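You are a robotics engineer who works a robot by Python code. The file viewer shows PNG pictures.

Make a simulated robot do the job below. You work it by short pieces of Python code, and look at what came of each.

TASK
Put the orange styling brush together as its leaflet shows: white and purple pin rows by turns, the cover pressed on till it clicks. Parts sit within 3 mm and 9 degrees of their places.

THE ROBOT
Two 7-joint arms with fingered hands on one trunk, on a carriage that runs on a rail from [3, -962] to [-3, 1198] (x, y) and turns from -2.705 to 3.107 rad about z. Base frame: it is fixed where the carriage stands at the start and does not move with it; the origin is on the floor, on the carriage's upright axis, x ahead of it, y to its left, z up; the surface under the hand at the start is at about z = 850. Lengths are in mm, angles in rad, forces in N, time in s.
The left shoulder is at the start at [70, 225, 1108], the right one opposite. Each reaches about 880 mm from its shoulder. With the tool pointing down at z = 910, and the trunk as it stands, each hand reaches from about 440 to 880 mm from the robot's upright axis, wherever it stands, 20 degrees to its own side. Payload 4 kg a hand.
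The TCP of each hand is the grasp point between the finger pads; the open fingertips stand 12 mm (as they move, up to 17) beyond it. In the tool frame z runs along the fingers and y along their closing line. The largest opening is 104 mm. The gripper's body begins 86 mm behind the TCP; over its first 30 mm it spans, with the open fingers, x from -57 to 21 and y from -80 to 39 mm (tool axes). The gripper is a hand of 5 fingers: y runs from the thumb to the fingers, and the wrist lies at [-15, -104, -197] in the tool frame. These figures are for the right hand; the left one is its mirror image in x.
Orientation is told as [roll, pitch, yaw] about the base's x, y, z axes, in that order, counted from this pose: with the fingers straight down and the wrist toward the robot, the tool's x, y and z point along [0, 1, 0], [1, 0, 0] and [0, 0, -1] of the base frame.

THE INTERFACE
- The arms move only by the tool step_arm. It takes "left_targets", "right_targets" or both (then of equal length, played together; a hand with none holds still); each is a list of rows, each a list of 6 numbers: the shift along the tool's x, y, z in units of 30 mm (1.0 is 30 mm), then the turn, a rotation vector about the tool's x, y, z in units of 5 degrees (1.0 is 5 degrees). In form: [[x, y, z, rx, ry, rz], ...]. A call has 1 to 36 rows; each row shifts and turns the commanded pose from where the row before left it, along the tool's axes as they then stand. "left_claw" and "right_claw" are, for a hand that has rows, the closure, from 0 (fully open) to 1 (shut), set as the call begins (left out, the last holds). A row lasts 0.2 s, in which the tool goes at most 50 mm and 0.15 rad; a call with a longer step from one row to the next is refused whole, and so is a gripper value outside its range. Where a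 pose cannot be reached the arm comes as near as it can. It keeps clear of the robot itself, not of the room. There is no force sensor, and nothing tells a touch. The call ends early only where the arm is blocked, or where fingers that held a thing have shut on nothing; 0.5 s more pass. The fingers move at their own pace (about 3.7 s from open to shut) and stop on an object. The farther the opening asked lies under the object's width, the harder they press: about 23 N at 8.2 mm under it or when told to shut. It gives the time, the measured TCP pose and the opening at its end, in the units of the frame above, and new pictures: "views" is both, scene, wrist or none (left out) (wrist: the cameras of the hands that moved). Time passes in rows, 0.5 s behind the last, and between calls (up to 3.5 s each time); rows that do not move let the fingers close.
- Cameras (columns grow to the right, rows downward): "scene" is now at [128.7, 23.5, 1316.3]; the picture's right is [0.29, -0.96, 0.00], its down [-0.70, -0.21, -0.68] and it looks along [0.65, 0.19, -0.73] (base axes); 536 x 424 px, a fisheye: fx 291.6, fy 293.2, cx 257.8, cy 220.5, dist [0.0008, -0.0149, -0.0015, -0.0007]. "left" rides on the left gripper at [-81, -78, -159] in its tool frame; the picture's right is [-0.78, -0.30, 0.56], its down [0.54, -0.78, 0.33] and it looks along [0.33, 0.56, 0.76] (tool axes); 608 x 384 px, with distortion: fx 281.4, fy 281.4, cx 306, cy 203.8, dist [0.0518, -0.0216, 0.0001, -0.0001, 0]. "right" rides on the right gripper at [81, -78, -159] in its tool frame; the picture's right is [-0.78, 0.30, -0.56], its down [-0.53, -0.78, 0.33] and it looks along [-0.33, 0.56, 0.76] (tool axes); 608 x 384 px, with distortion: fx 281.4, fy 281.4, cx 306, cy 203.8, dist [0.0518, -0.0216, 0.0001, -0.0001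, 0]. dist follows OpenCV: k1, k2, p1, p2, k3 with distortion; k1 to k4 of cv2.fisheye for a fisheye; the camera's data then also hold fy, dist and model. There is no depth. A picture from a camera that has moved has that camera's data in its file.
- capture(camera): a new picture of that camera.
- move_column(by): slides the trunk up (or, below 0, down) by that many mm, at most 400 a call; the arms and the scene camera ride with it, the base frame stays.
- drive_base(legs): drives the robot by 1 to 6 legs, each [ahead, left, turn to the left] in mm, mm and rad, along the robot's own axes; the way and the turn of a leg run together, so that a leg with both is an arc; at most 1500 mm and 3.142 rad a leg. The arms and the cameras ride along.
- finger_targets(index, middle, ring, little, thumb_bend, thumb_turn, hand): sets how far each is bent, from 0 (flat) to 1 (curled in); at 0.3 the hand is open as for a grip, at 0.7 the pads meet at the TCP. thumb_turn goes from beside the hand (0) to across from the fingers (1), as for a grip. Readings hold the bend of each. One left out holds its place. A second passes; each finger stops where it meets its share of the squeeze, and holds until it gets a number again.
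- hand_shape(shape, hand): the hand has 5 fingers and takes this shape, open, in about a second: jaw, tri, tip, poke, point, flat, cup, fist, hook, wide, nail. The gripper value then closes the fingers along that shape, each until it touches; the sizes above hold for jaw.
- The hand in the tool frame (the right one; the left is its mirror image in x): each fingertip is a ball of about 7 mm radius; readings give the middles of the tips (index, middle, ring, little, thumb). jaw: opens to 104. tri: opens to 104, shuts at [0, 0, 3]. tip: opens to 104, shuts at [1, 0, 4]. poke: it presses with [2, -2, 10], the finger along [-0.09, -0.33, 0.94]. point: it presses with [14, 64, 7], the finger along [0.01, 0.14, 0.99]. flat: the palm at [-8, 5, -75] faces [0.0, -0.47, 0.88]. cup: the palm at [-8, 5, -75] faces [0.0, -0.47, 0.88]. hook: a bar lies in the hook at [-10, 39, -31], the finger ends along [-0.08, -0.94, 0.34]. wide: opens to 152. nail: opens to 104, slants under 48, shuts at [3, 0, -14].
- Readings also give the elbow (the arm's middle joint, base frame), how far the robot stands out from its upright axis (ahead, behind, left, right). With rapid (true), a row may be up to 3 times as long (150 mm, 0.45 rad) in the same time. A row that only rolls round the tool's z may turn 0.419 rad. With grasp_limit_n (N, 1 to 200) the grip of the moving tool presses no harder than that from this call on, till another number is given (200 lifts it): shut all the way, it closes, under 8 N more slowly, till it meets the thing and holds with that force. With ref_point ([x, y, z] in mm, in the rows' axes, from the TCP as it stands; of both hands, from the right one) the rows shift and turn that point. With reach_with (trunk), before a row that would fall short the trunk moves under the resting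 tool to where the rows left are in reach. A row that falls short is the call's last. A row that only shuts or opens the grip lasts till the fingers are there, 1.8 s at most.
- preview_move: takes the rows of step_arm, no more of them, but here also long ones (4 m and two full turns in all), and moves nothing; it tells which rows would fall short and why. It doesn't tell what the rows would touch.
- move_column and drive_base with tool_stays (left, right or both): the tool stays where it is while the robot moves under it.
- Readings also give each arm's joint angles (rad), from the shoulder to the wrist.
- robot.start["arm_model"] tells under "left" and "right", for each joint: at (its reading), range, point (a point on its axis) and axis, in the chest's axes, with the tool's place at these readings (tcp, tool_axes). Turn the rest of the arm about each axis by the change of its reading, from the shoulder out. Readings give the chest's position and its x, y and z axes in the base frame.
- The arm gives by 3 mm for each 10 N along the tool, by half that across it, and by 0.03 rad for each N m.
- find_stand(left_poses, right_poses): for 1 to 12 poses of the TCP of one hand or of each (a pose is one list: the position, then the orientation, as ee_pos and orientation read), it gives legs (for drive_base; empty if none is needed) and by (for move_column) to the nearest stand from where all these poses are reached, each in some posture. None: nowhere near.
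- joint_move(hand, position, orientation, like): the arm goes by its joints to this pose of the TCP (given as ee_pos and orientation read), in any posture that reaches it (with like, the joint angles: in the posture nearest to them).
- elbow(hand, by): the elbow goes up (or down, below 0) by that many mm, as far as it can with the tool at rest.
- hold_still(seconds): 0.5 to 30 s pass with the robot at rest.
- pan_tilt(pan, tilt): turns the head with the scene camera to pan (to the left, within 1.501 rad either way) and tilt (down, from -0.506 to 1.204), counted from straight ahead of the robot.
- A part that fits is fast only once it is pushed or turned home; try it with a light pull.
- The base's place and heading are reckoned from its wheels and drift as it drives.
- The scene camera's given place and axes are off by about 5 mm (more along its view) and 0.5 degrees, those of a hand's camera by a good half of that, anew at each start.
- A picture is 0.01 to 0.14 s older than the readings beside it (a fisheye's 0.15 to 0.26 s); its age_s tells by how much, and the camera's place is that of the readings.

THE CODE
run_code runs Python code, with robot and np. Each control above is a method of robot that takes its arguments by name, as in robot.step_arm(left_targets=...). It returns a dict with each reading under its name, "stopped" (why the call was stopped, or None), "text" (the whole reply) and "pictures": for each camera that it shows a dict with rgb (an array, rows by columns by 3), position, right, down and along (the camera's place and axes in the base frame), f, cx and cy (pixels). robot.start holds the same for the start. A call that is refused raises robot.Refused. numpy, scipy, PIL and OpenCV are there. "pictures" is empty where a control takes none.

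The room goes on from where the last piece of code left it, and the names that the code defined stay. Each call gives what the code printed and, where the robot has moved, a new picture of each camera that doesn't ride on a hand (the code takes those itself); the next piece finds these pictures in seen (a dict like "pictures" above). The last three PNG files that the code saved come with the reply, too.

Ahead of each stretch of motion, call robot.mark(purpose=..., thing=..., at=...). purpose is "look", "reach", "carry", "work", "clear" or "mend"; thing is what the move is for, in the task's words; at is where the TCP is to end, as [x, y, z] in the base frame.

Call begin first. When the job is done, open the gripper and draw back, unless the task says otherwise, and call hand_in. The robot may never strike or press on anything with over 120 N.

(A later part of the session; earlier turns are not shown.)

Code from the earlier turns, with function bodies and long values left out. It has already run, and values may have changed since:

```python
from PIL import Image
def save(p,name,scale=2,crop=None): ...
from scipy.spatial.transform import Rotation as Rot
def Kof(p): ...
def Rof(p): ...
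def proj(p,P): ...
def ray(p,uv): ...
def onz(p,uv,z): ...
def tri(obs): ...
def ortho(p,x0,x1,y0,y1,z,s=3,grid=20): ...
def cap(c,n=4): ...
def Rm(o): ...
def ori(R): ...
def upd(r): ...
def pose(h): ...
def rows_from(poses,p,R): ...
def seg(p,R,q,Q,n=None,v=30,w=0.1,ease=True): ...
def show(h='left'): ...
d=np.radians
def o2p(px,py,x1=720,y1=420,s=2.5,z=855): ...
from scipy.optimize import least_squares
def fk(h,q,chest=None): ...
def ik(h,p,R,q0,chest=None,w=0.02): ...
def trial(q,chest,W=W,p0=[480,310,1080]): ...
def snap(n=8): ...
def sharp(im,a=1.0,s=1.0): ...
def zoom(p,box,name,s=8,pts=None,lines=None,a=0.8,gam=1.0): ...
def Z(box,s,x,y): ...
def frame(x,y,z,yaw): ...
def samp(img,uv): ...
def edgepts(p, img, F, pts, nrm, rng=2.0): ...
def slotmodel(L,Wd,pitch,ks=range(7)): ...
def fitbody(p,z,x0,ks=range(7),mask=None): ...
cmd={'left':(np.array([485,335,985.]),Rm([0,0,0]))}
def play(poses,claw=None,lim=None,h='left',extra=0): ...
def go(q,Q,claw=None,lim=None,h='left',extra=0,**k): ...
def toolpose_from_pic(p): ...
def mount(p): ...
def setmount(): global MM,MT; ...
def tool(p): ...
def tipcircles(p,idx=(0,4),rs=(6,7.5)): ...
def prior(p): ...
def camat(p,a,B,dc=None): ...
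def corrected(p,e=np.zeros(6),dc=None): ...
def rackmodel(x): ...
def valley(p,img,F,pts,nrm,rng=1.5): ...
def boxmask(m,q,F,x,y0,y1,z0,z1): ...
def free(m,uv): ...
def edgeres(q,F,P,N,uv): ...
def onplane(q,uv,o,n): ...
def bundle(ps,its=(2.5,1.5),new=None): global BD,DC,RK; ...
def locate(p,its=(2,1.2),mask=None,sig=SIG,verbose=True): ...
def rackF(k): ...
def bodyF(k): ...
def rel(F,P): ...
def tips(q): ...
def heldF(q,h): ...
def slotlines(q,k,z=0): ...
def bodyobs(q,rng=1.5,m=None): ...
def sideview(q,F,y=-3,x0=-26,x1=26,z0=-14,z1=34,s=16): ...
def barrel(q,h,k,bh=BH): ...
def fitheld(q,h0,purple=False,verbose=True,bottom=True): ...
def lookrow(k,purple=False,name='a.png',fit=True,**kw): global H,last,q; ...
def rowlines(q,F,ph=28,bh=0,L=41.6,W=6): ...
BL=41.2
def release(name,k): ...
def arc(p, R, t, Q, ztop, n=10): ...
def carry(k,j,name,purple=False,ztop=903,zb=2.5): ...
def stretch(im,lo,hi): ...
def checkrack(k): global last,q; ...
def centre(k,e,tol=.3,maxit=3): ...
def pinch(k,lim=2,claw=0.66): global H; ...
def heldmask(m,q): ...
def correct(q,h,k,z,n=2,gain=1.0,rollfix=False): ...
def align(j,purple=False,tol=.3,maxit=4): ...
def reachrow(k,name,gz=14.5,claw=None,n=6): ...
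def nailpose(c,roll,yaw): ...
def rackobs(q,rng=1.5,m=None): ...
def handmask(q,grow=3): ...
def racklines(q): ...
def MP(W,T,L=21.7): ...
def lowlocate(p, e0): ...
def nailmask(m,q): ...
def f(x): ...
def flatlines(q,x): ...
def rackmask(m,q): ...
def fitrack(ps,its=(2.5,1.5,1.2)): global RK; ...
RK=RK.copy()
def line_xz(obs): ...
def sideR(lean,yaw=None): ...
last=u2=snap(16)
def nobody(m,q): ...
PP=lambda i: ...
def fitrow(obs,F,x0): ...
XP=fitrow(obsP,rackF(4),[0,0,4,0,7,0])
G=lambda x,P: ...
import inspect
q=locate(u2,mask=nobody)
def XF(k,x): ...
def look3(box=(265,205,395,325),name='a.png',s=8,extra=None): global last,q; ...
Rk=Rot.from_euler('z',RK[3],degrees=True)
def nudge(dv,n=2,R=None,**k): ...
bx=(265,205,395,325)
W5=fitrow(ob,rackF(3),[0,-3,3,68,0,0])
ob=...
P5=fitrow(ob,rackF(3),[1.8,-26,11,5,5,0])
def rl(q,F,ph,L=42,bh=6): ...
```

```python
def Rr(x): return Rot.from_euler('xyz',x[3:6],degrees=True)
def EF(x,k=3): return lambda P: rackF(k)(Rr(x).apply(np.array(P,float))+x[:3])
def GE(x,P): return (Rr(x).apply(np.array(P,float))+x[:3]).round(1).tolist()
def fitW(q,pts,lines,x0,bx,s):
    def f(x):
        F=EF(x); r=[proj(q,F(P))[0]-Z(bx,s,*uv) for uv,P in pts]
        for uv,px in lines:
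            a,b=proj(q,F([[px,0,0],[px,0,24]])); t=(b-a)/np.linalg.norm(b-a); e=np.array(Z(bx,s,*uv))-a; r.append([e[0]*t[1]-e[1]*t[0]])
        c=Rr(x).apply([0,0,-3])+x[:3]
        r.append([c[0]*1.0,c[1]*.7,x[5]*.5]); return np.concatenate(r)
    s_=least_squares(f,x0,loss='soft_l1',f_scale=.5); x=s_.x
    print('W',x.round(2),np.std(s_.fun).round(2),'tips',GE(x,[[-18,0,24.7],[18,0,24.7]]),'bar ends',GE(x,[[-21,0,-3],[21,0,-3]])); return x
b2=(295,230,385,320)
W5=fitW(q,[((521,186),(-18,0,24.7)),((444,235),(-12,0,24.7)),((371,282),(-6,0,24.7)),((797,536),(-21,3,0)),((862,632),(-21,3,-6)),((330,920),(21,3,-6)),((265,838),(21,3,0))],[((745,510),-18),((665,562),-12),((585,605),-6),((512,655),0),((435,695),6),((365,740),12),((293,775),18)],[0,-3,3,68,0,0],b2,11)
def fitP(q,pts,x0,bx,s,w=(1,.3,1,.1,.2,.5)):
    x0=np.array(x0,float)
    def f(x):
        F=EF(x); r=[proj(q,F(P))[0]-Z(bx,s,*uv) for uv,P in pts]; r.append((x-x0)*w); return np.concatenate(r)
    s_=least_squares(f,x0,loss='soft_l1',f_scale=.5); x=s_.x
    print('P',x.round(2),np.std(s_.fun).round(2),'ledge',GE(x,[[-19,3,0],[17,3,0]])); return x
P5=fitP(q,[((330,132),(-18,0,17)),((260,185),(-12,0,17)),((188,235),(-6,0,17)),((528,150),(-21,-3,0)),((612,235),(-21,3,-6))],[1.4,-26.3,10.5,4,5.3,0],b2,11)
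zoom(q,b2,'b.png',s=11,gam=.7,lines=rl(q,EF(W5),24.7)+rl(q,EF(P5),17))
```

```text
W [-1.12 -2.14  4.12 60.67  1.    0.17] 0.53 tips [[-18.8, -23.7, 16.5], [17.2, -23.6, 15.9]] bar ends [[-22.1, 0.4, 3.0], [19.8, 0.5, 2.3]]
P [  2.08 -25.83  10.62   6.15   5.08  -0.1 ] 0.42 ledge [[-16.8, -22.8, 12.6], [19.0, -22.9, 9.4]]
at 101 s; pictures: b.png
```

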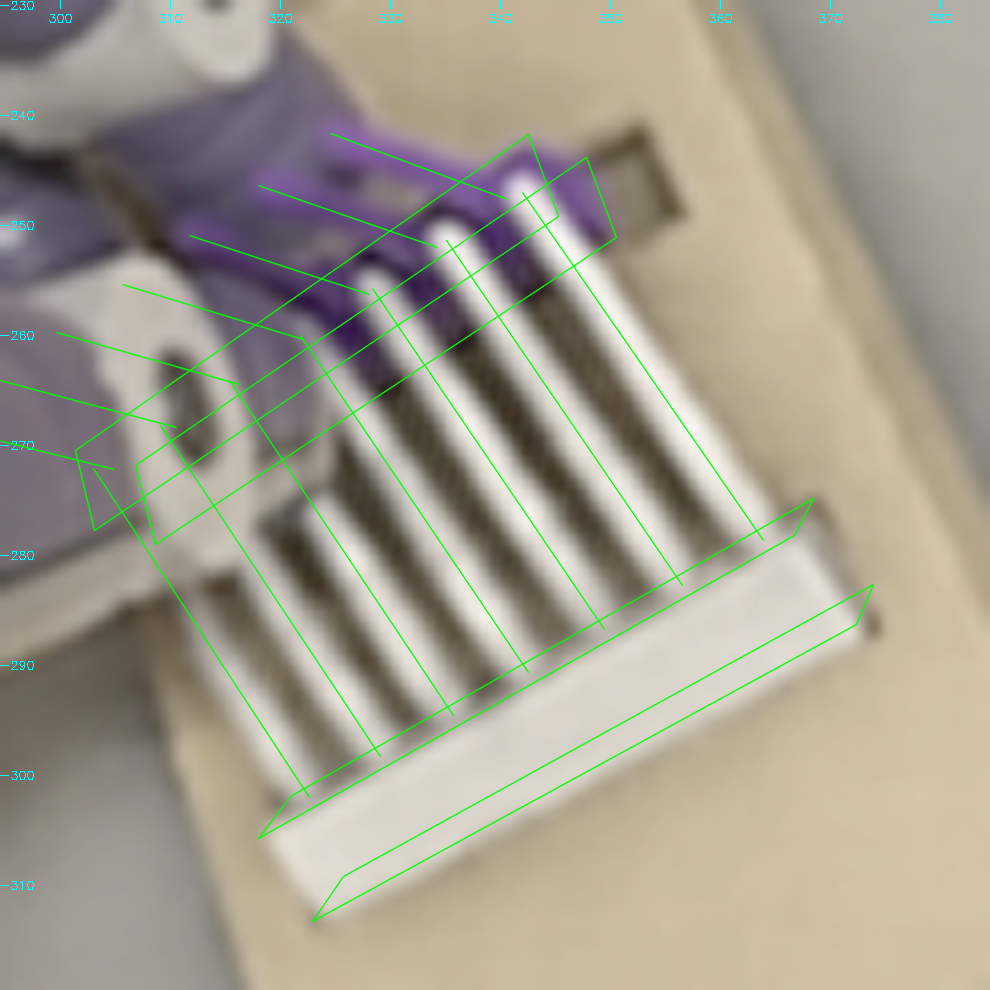

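```python
a,B=q['tool']; Ew=EF(P5)([0,3,0])[0]
# edge centre in the commanded tool frame (using the mean offset of the arm)
off=a-cmd['left'][0]; print('vis-cmd',off)
Et=cmd['left'][1].T@(Ew-a); print(Et)
def edgepose(x,y,z,lean,off):
    R=sideR(lean); return (rackF(3)([x,y,z])[0]-R@Et-off,R)
offm=np.array([-1.0,0.0,0.4])
pol=lambda ang,r,C=(-.3,.2):(C[0]-r*np.cos(d(ang)),C[1]+r*np.sin(d(ang)))
play([edgepose(2.4,*pol(31,25.2),5.5,(off+offm)/2),edgepose(2.7,*pol(37,25.3),7,offm),edgepose(2.9,*pol(43,25.3),8.5,offm)],extra=1)
look3(); u6=last
zoom(q,b2,'b.png',s=11,gam=.7)
print('edge',rel(rackF(3),q['tool'][0]+cmd['left'][1]@Et))
```

```text
vis-cmd [-1.29709953 -0.33799496  0.67752824]
[-1.49213766 -4.30041482 14.86483756]
t 101.8 stop None pos [593.9, 259.0, 894.3] err [-0.8, -0.4, 0.5] [0.05, -0.04, 0.12] gap 0.1 tips [[-8.6, 6.1, 5.3], [0.4, -7.6, 3.1]]
  !! left joints allow a turn about the tool's z of [1.92, -3.84]
tool [593.5  259.15 894.26] [ 8.500e+00  4.000e-02 -9.763e+01] e [ 0.35 -0.51  0.14] [-0.01  0.    0.01] n 55 0 rms 0.4
tcp [[ 2.05  4.69 32.48]] tips [[-5.7, -1.4, 26.0], [11.6, -2.2, 30.0], [2.9, 12.3, 29.5]]
edge [[  2.76746629 -19.04519354  17.55996469]]
at 102 s; pictures: scene, a.png, b.png
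```

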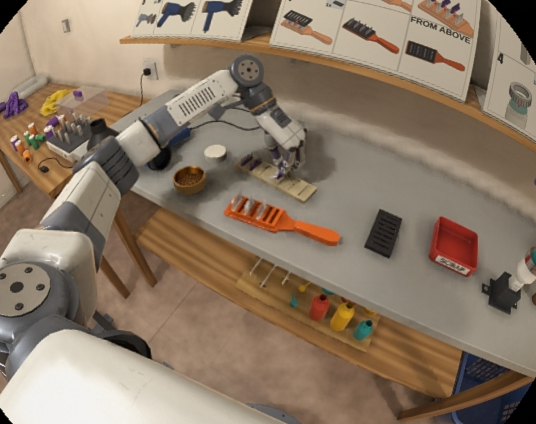

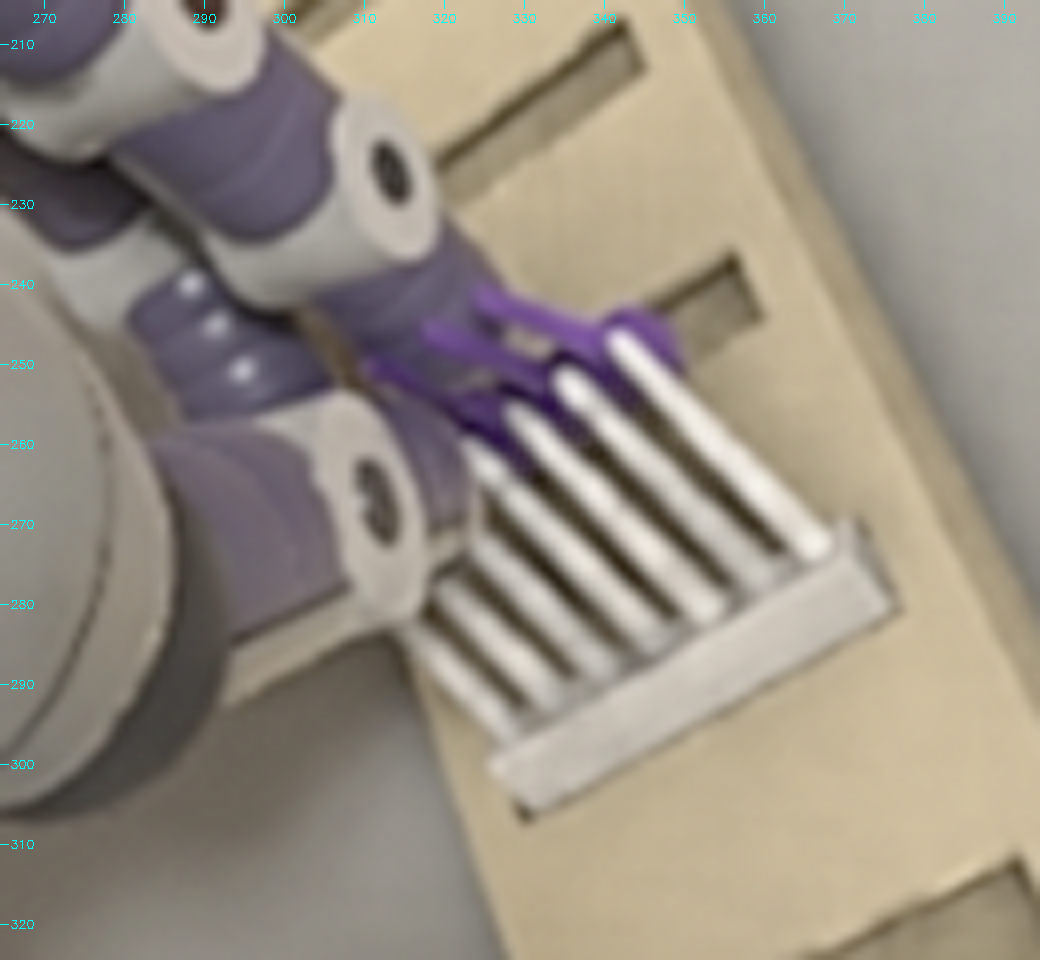

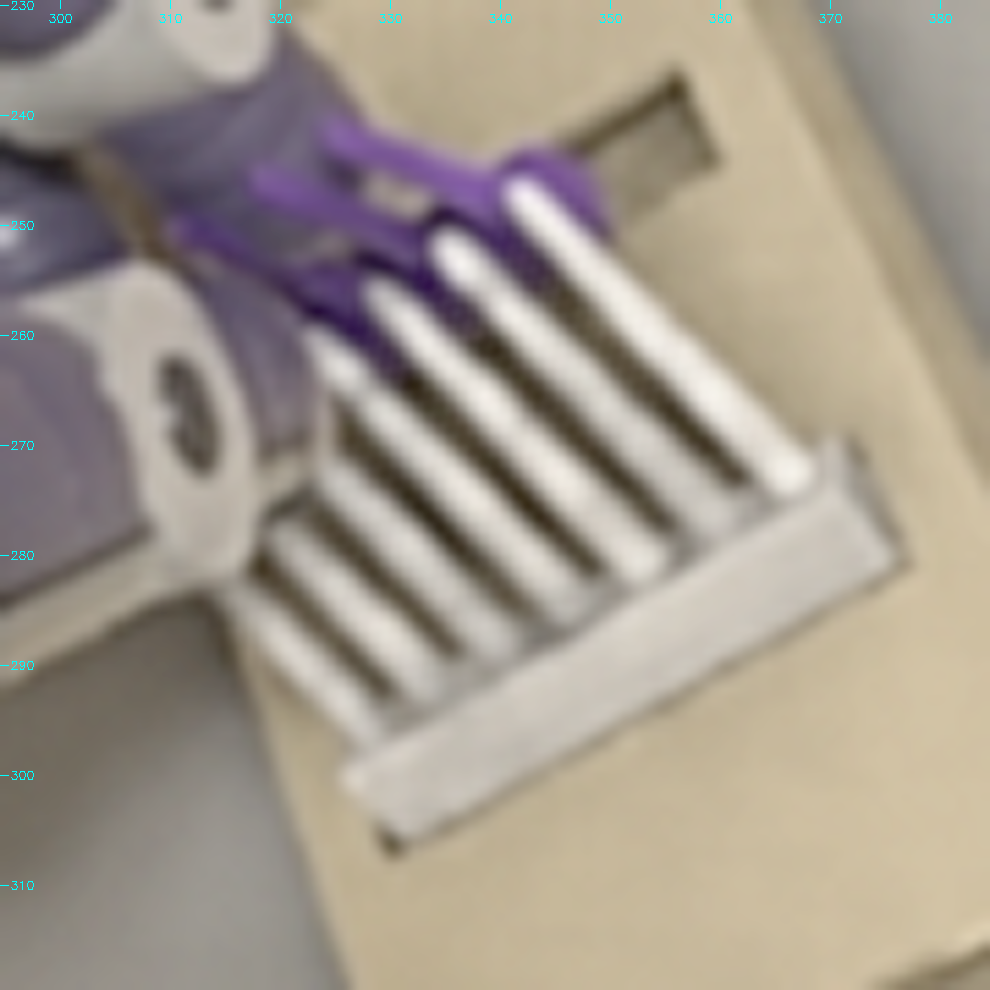

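```python
play([edgepose(2.9,*pol(a_,25.2,(-.2,.1)),8.5,offm) for a_ in (49,55,61,67)],extra=1)
look3(); u7=last
zoom(q,b2,'b.png',s=11,gam=.7)
print('edge',rel(rackF(3),q['tool'][0]+cmd['left'][1]@Et))
```

```text
t 102.9 stop None pos [594.4, 269.9, 900.5] err [-1.5, 1.9, 0.9] [-0.05, 0.08, 0.24] gap 0.1 tips [[-8.6, 6.1, 5.3], [0.4, -7.6, 3.1]]
  !! left joints allow a turn about the tool's z of [1.92, -3.84]
tool [594.98 268.27 900.41] [ 8.440e+00 -4.000e-02 -9.762e+01] e [ 0.51 -1.25  0.21] [ 0.01 -0.01 -0.01] n 58 0 rms 0.49
tcp [[ 2.28 13.93 38.63]] tips [[-5.4, 7.8, 32.1], [11.9, 7.1, 36.1], [3.1, 21.5, 35.6]]
edge [[ 2.9979263  -9.80423981 23.70479999]]
at 103 s; pictures: scene, a.png, b.png
```

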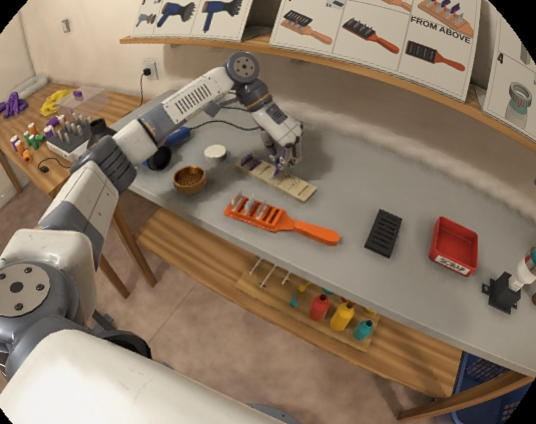

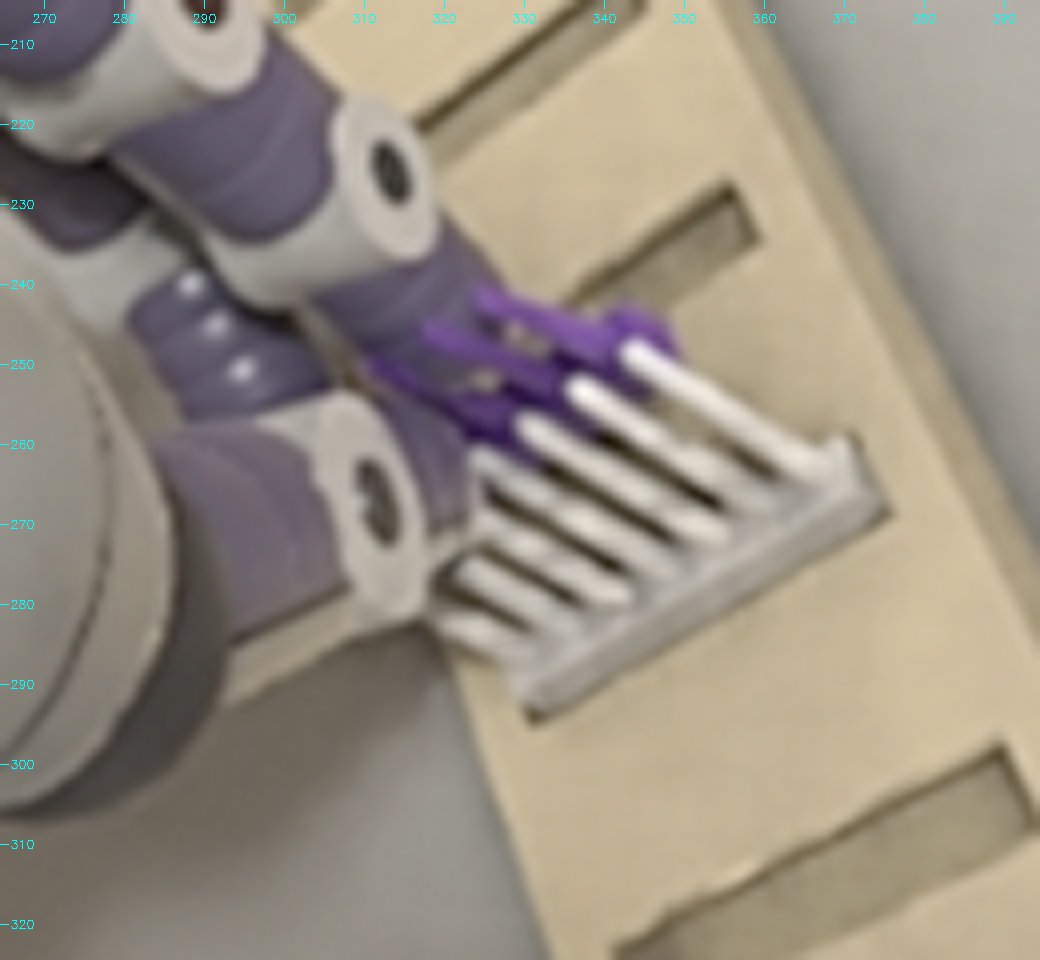

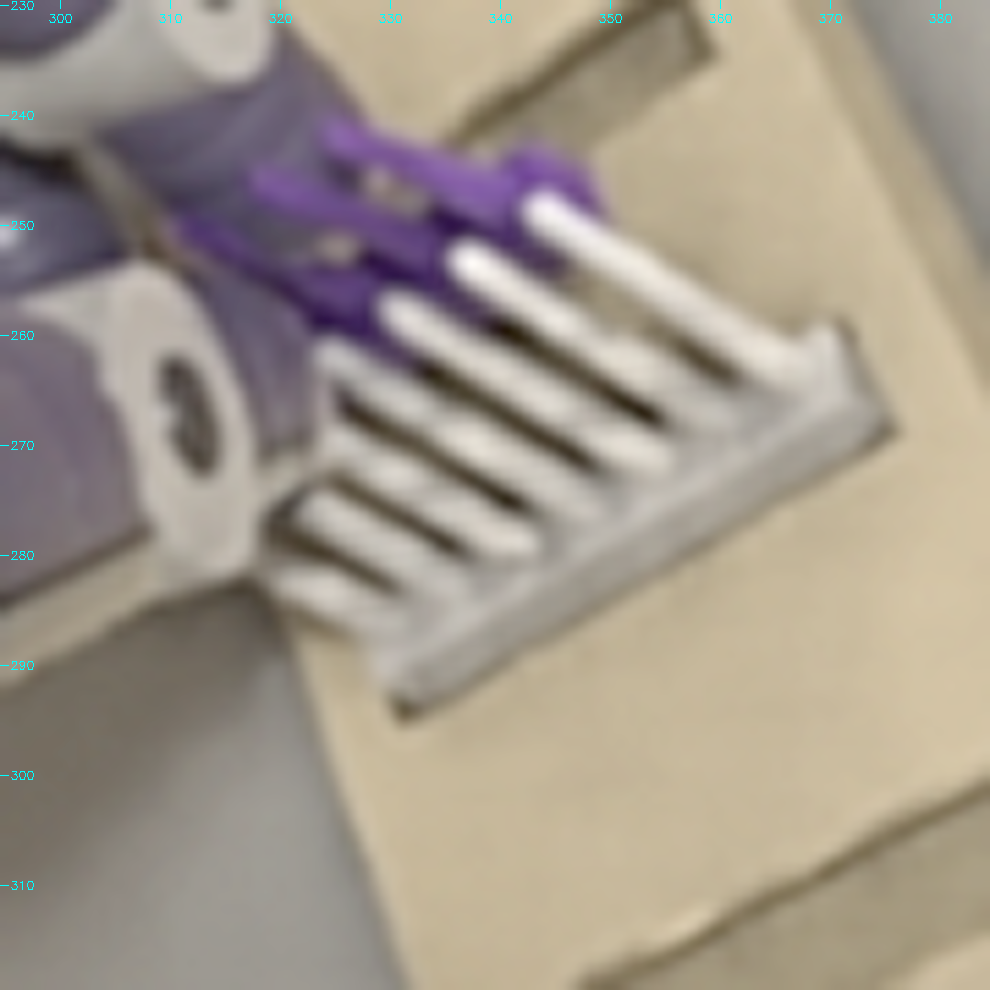

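```python
play([edgepose(2.9,y_,z_,8.5,offm) for y_,z_ in ((-7.6,23.6),(-5.4,23.9),(-3.6,24.0),(-2.4,24.0))],extra=1)
look3(); u8=last
zoom(q,b2,'b.png',s=11,gam=.7,lines=rl(q,EF(np.array([0,0,2.1,0,0,0])),24.7))
print('edge',rel(rackF(3),q['tool'][0]+cmd['left'][1]@Et))
```

```text
t 104.2 stop None pos [595.8, 275.3, 899.5] err [-1.1, -0.3, -0.8] [-0.03, 0.2, 0.24] gap 0.1 tips [[-8.6, 6.1, 5.3], [0.4, -7.6, 3.1]]
  !! left joints allow a turn about the tool's z of [1.745, -3.84]
tool [595.8  275.14 899.82] [ 8.380e+00 -5.000e-02 -9.768e+01] e [0.31 0.08 0.01] [ 0.02 -0.01 -0.02] n 58 0 rms 0.22
tcp [[ 2.15 20.85 38.05]] tips [[-5.6, 14.7, 31.6], [11.7, 14.0, 35.5], [3.0, 28.4, 35.0]]
edge [[ 2.8679061 -2.8871851 23.1230119]]
at 104 s; pictures: scene, a.png, b.png
```

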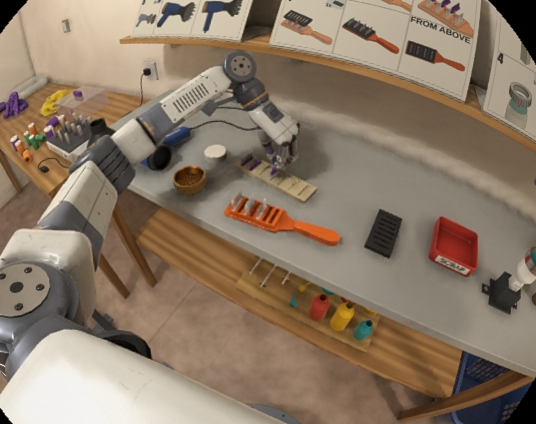

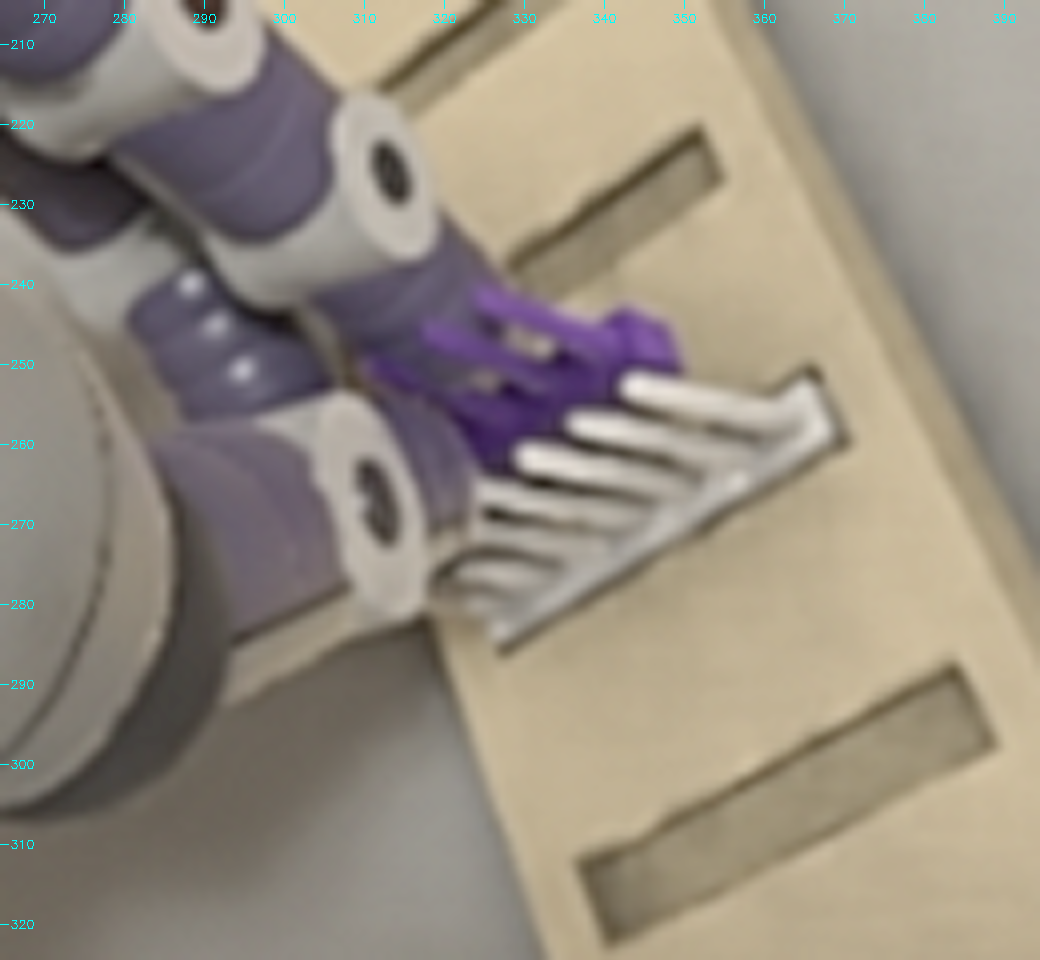

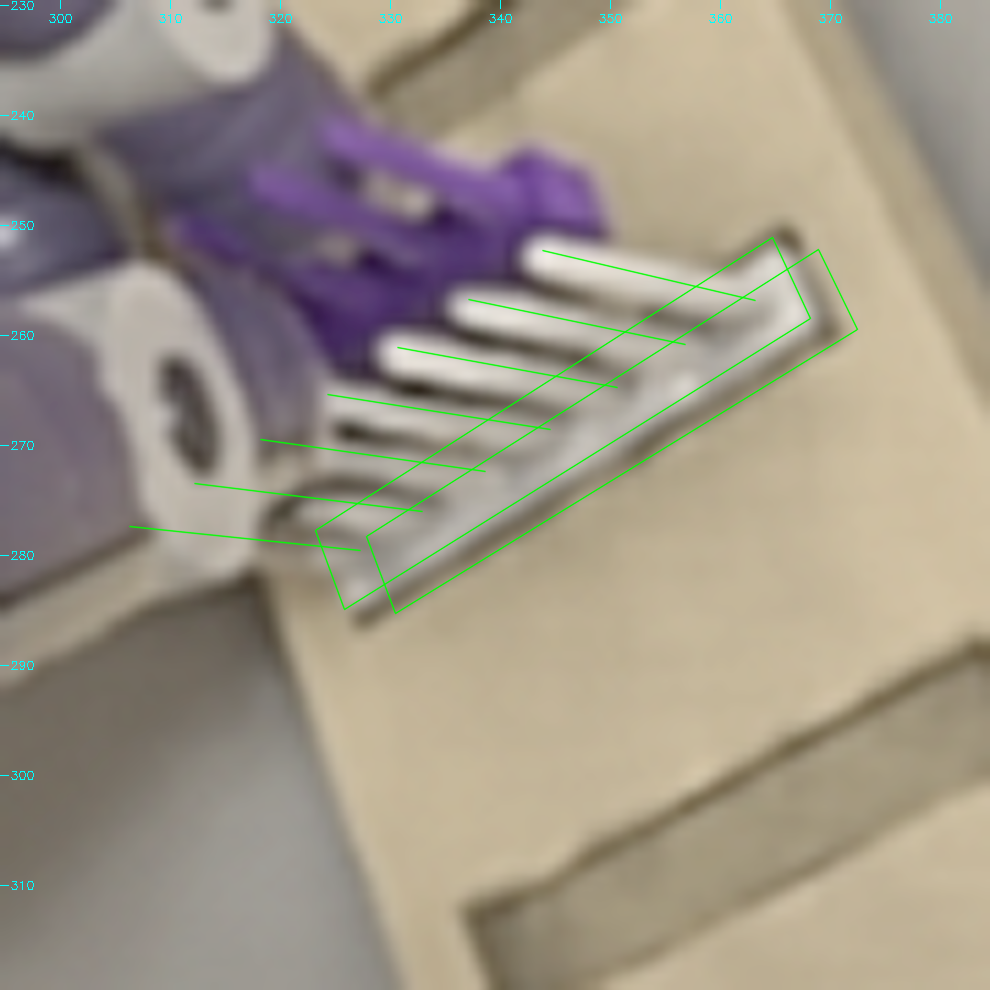

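```python
b3=(305,232,360,272)
im=zoom(q,b3,None,s=18,gam=.7)
q2=dict(q); r_=q['rgb'].astype(float); ch=np.clip((r_[:,:,2]-r_[:,:,1])/(r_[:,:,2]+r_[:,:,1])*400+60,0,255); q2['rgb']=np.dstack([ch]*3).astype(np.uint8)
Image.fromarray(im).save('a.png'); zoom(q2,b3,'b.png',s=18)
```

```text
at 104 s; pictures: a.png, b.png
```

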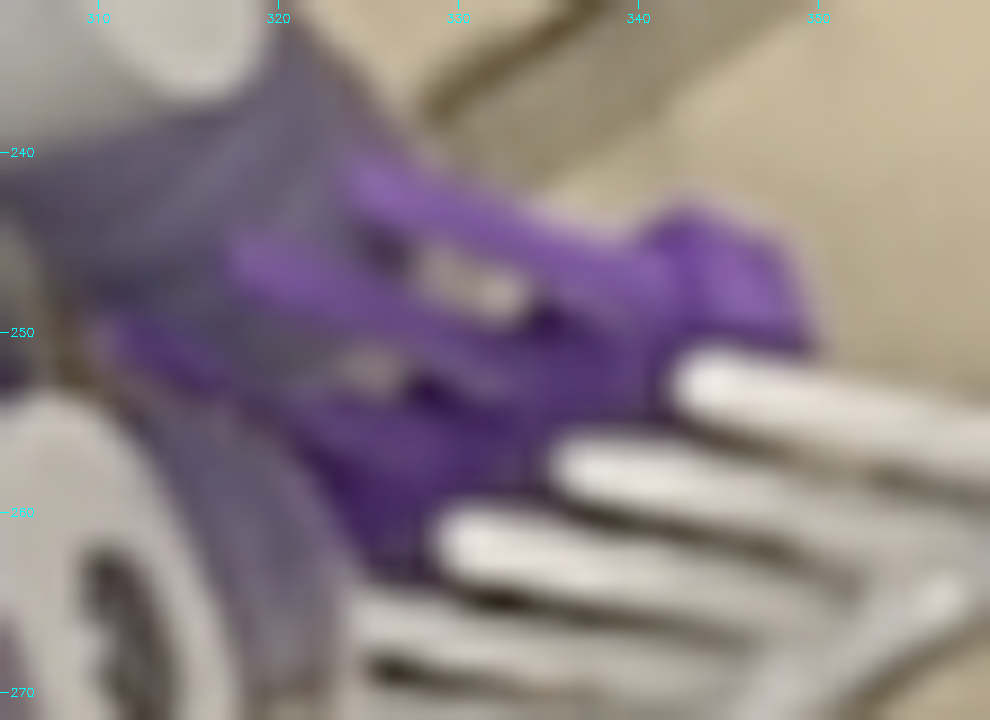

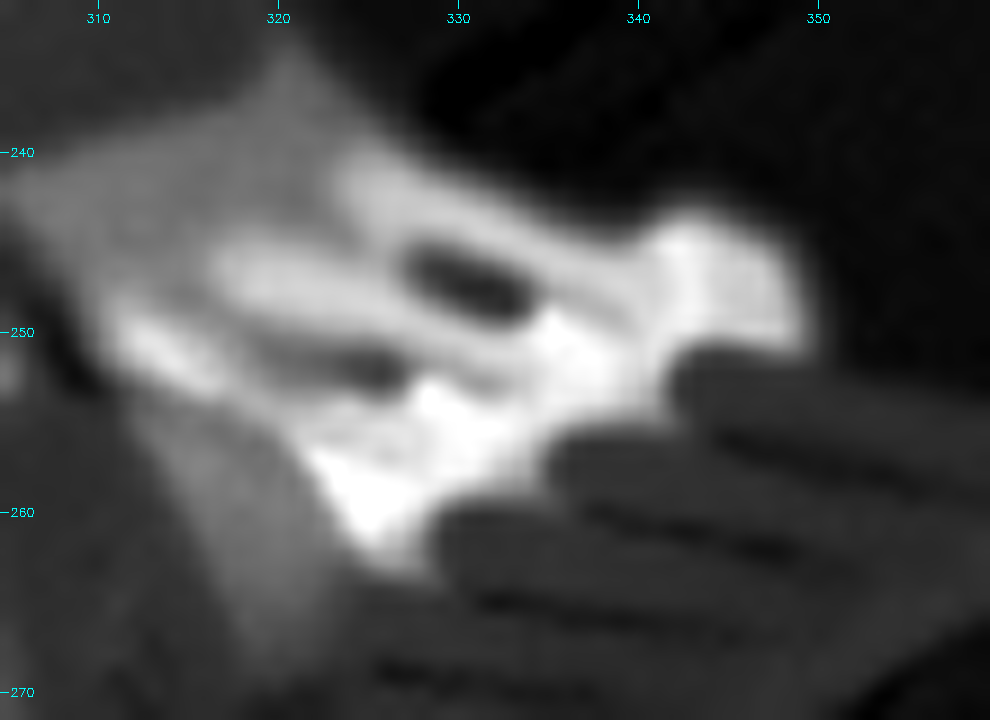

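```python
e_=rel(rackF(3),q['tool'][0]+cmd['left'][1]@Et)[0]
P8=fitP(q,[((362,175),(-18,0,17)),((243,255),(-12,0,17)),((122,335),(-6,0,17)),((690,192),(-21,-3,0)),((782,232),(-21,-3,-6)),((826,362),(-21,3,-6))],[e_[0],e_[1]-3,e_[2]-.3,6,.7,0],b3,18)
zoom(q,b3,'b.png',s=18,gam=.7,lines=rl(q,EF(P8),17))
a,B=q['tool']; Tp=B.T@(EF(P8)([0,0,0])[0]-a); TR=B.T@(Rk*Rr(P8)).as_matrix()
def PF(q): 
    a,B=q['tool']; return lambda P: a+(np.atleast_2d(np.array(P,float))@TR.T+Tp)@B.T
Q=Rk.as_matrix()@TR.T; t=rackF(5)([0,0,8])[0]-Q@Tp-offm
print(np.degrees(ori(Q)),t)
p,R=cmd['left']
poses=[(p+Rk.apply([0,-3,1]),R)]; p1=poses[0][0]
mid=t+[0,0,6]
poses+=seg(p1,R,mid,Q,n=5)+seg(mid,Q,t,Q,n=2)
print(robot.preview_move(left_targets=rows_from(poses,p,R))['text'][:600])
```

```text
P [ 2.980e+00 -5.830e+00  2.289e+01  7.980e+00 -1.000e-02 -3.200e-01] 0.13 ledge [[-16.0, -2.7, 23.3], [20.0, -3.0, 23.3]]
[  8.30581513  -8.03513592 -97.35276588] [587.31573946 227.85695799 884.58005851]
every row is in reach
left fingertips at the last pose, as now bent (base frame): [[578.0, 223.0, 880.0], [595.0, 220.0, 883.0], [604.0, 241.0, 950.0], [616.0, 242.0, 955.0], [588.0, 235.0, 881.0]]
at 104 s; pictures: scene, b.png
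```

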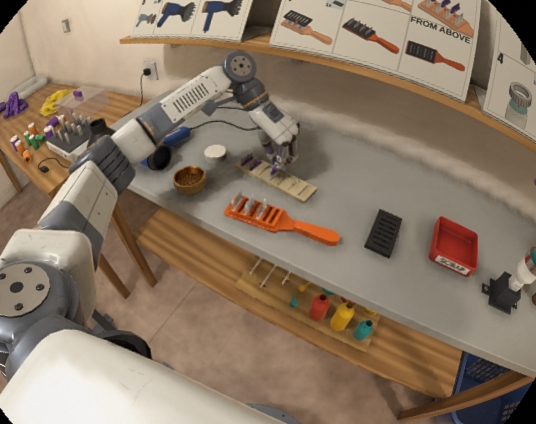

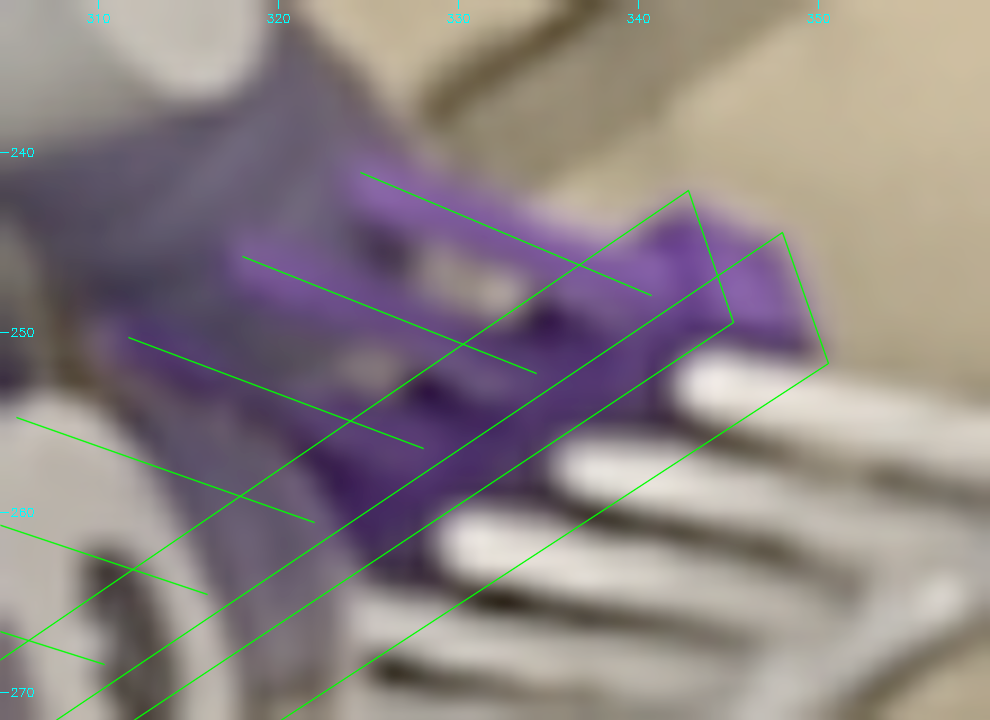

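```python
robot.mark(purpose="mend",thing="purple pin row back to the rack",at=(t-[0,0,5.5]).round(1).tolist())
play(poses,extra=1)
inrack=[1,1,0,1,0,1,0]; PH=[20,20,28,28,20,20,28]
def rackmask(m,q): boxmask(m,q,rackF(5),24,-5,5,0,28)
sl=lambda q,k:[proj(q,rackF(k)([[a*21.8,b*3.7,0] for a,b in[(1,1),(1,-1),(-1,-1),(-1,1),(1,1)]]))]
look3(); u9=last
print(rel(rackF(5),PF(q)([[-21,0,-6],[21,0,-6],[0,0,17]])).round(2))
zoom(q,(295,225,375,295),'b.png',s=13,gam=.7,lines=rl(q,PF(q),17)+sl(q,5))
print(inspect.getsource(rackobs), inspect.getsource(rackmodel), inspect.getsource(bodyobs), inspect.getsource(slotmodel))
```

```text
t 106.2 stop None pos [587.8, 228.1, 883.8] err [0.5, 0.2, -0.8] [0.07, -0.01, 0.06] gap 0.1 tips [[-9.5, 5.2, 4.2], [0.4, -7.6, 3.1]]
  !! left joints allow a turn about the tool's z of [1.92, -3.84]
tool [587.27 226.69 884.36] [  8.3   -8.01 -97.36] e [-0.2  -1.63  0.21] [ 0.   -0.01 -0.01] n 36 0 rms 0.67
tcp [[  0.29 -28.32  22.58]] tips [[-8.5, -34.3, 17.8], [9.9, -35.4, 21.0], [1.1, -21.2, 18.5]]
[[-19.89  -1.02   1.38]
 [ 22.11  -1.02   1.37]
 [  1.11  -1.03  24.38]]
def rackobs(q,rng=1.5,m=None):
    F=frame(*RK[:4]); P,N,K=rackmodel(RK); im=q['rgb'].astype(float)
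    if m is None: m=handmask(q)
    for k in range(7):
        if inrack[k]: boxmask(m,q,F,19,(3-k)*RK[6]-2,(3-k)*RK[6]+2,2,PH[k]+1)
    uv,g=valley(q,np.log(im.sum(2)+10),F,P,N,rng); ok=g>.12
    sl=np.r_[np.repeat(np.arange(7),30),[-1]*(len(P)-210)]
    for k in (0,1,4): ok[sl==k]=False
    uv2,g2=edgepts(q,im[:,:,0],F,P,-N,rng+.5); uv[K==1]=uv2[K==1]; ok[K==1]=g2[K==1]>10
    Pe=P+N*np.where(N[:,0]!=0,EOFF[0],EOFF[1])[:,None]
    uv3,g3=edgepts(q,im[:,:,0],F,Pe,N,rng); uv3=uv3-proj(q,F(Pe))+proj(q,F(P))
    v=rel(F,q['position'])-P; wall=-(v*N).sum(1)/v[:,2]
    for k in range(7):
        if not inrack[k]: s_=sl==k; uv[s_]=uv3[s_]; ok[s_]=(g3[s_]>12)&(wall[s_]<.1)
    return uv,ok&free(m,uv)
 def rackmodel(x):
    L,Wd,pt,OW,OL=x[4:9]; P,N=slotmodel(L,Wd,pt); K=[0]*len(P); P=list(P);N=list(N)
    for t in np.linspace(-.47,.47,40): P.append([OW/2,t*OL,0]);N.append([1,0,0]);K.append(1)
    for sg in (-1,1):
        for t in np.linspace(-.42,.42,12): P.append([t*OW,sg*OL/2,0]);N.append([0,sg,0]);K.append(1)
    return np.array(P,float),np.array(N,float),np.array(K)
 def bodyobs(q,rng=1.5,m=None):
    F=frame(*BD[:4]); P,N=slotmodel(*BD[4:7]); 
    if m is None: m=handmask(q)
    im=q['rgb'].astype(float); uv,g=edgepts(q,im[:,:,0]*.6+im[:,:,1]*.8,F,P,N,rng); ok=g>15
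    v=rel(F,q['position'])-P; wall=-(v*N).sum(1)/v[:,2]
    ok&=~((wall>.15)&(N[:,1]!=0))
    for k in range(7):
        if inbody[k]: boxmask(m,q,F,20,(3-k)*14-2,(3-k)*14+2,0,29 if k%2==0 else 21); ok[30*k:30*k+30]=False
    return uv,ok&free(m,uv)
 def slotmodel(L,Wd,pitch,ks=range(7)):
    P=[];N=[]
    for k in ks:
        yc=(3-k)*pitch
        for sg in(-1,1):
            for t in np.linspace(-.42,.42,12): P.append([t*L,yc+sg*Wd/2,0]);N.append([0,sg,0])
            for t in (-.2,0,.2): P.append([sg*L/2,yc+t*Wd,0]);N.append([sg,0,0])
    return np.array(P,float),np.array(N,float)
at 106 s; pictures: scene, a.png, b.png
```

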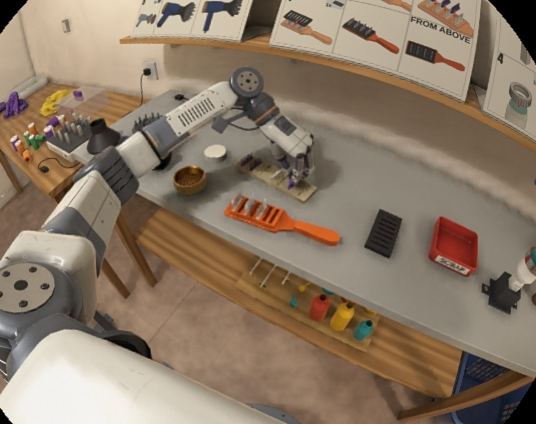

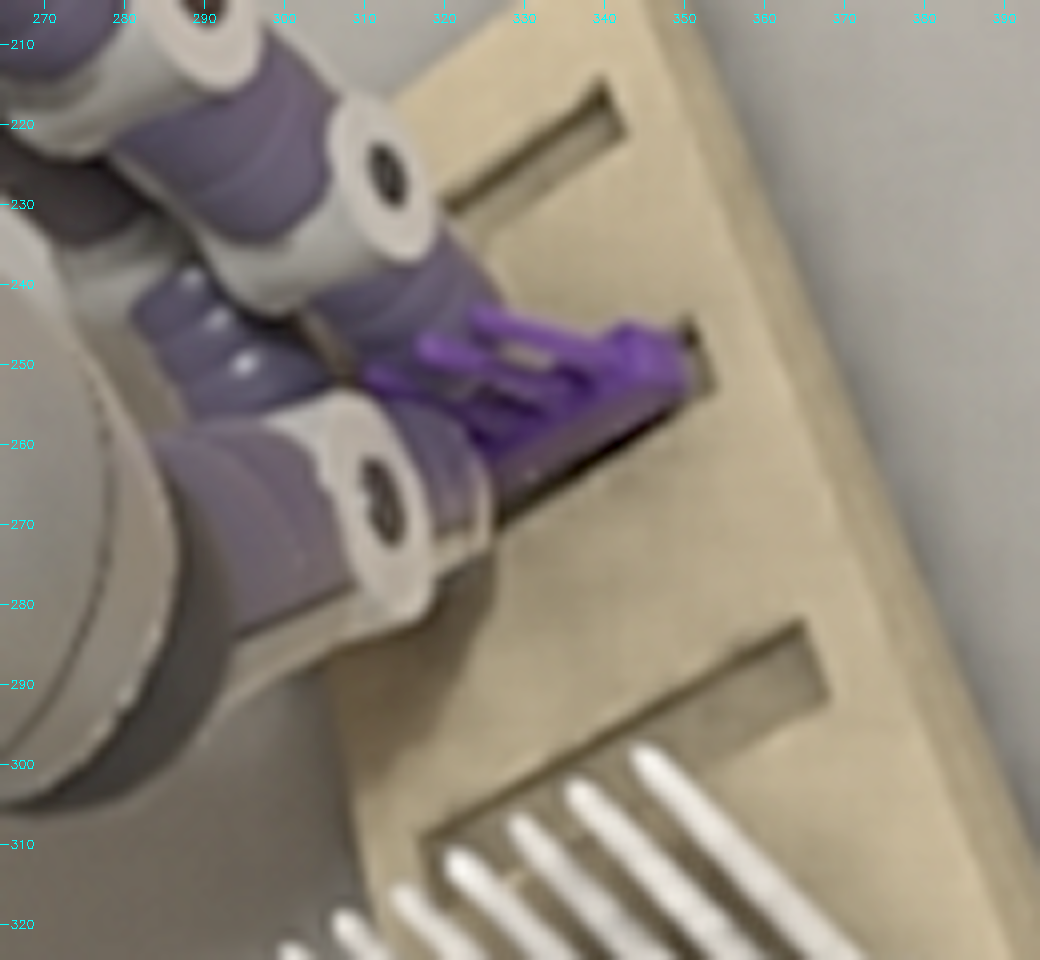

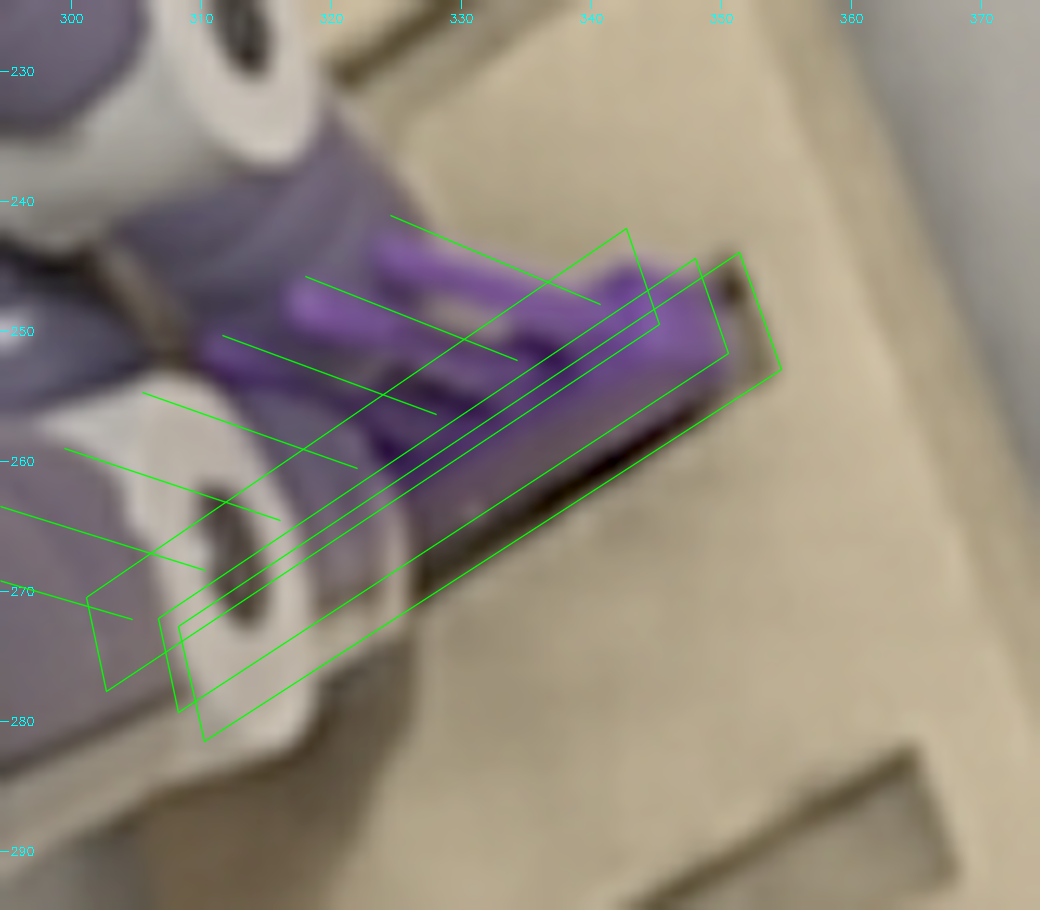

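```python
b3=(305,234,360,276)
im=zoom(q,b3,'a.png',s=18,gam=.7)
def chroma(q):
    q2=dict(q); r_=q['rgb'].astype(float); ch=np.clip((r_[:,:,2]-r_[:,:,1])/(r_[:,:,2]+r_[:,:,1]+10)*400+60,0,255); q2['rgb']=np.dstack([ch]*3).astype(np.uint8); return q2
zoom(chroma(q),b3,'b.png',s=18)
```

```text
at 106 s; pictures: a.png, b.png
```

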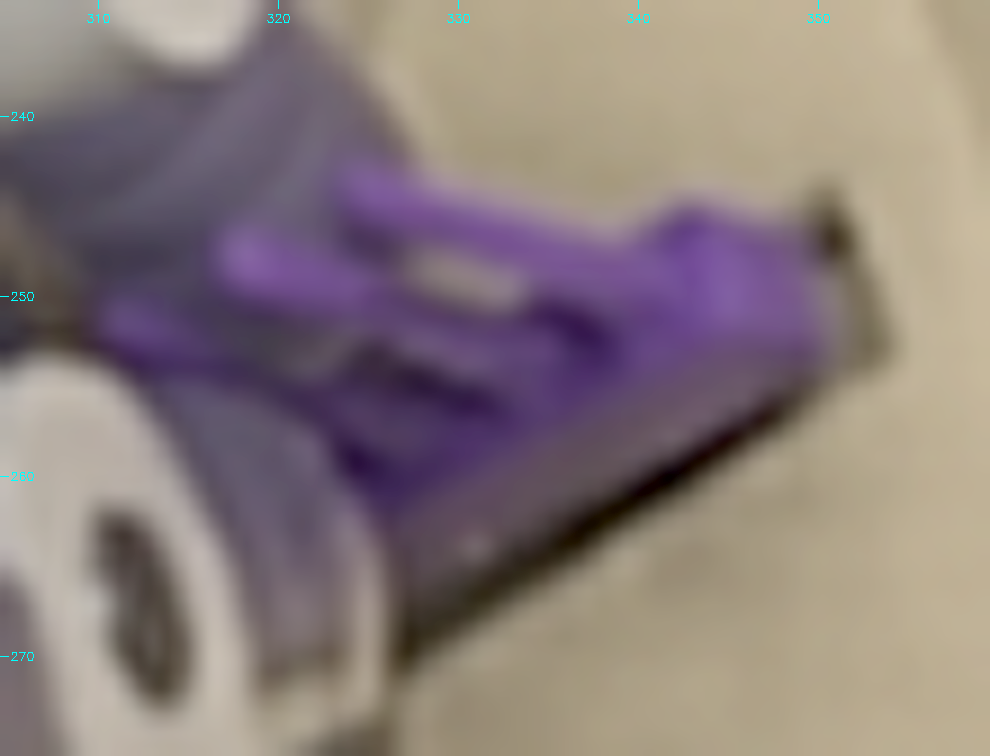

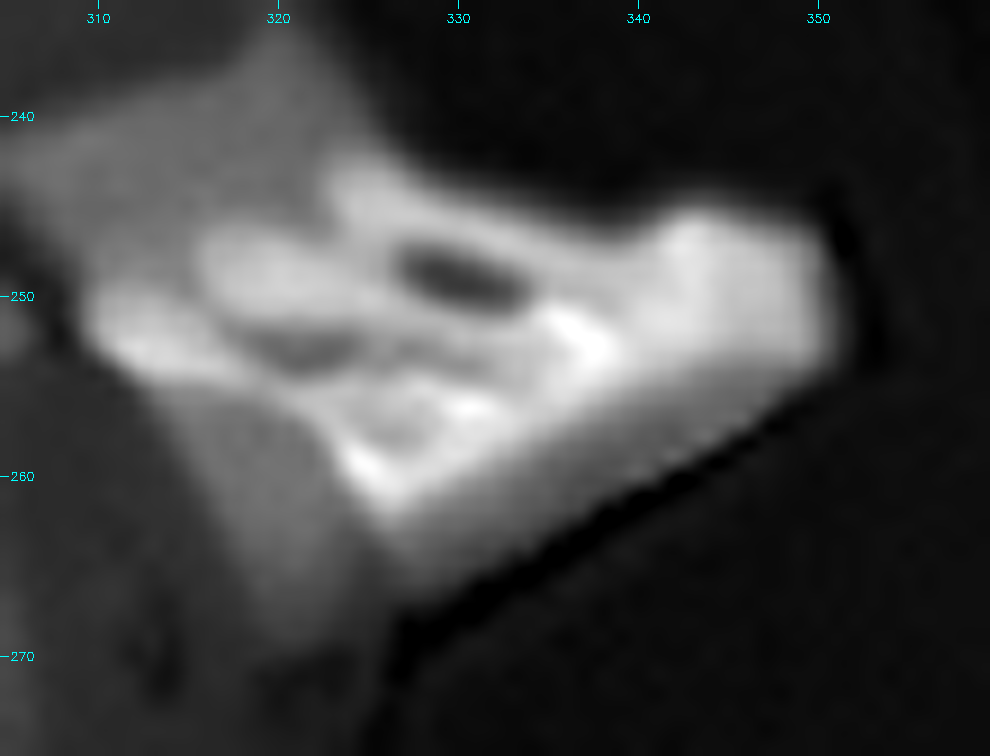

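```python
def fitP(q,pts,x0,bx,s,w=(1,.1,1,.05,.2,.3),k=3,edges=()):
    x0=np.array(x0,float)
    def f(x):
        F=EF(x,k); r=[proj(q,F(P))[0]-Z(bx,s,*uv) for uv,P in pts]; r.append((x-x0)*w)
        for uv,(y_,z_) in edges:
            a,b=proj(q,F([[-20,y_,z_],[10,y_,z_]])); t=(b-a)/np.linalg.norm(b-a); e=np.array(Z(bx,s,*uv))-a; r.append([e[0]*t[1]-e[1]*t[0]])
        return np.concatenate(r)
    s_=least_squares(f,x0,loss='soft_l1',f_scale=.5); x=s_.x
    print('P',x.round(2).tolist(),np.std(s_.fun).round(2),'bottom',GE(x,[[-21,0,-6],[21,0,-6]])); return x
P9=fitP(q,[((355,183),(-18,0,17)),((235,258),(-12,0,17)),((118,325),(-6,0,17)),((692,198),(-21,-3,0)),((800,228),(-21,-3,-6)),((835,358),(-21,3,-6))],[1.1,0,7.4,0,0,0],b3,18,k=5,edges=[((740,412),(3,-6)),((600,497),(3,-6)),((460,586),(3,-6)),((660,372),(3,0)),((540,445),(3,0)),((420,520),(3,0))])
zoom(q,b3,'b.png',s=18,gam=.7,lines=rl(q,EF(P9,5),17)+sl(q,5))
```

```text
P [1.13, -0.25, 7.44, -0.43, 1.26, -2.67] 0.28 bottom [[-20.0, 0.7, 1.9], [22.0, -1.3, 1.0]]
at 106 s; pictures: b.png
```

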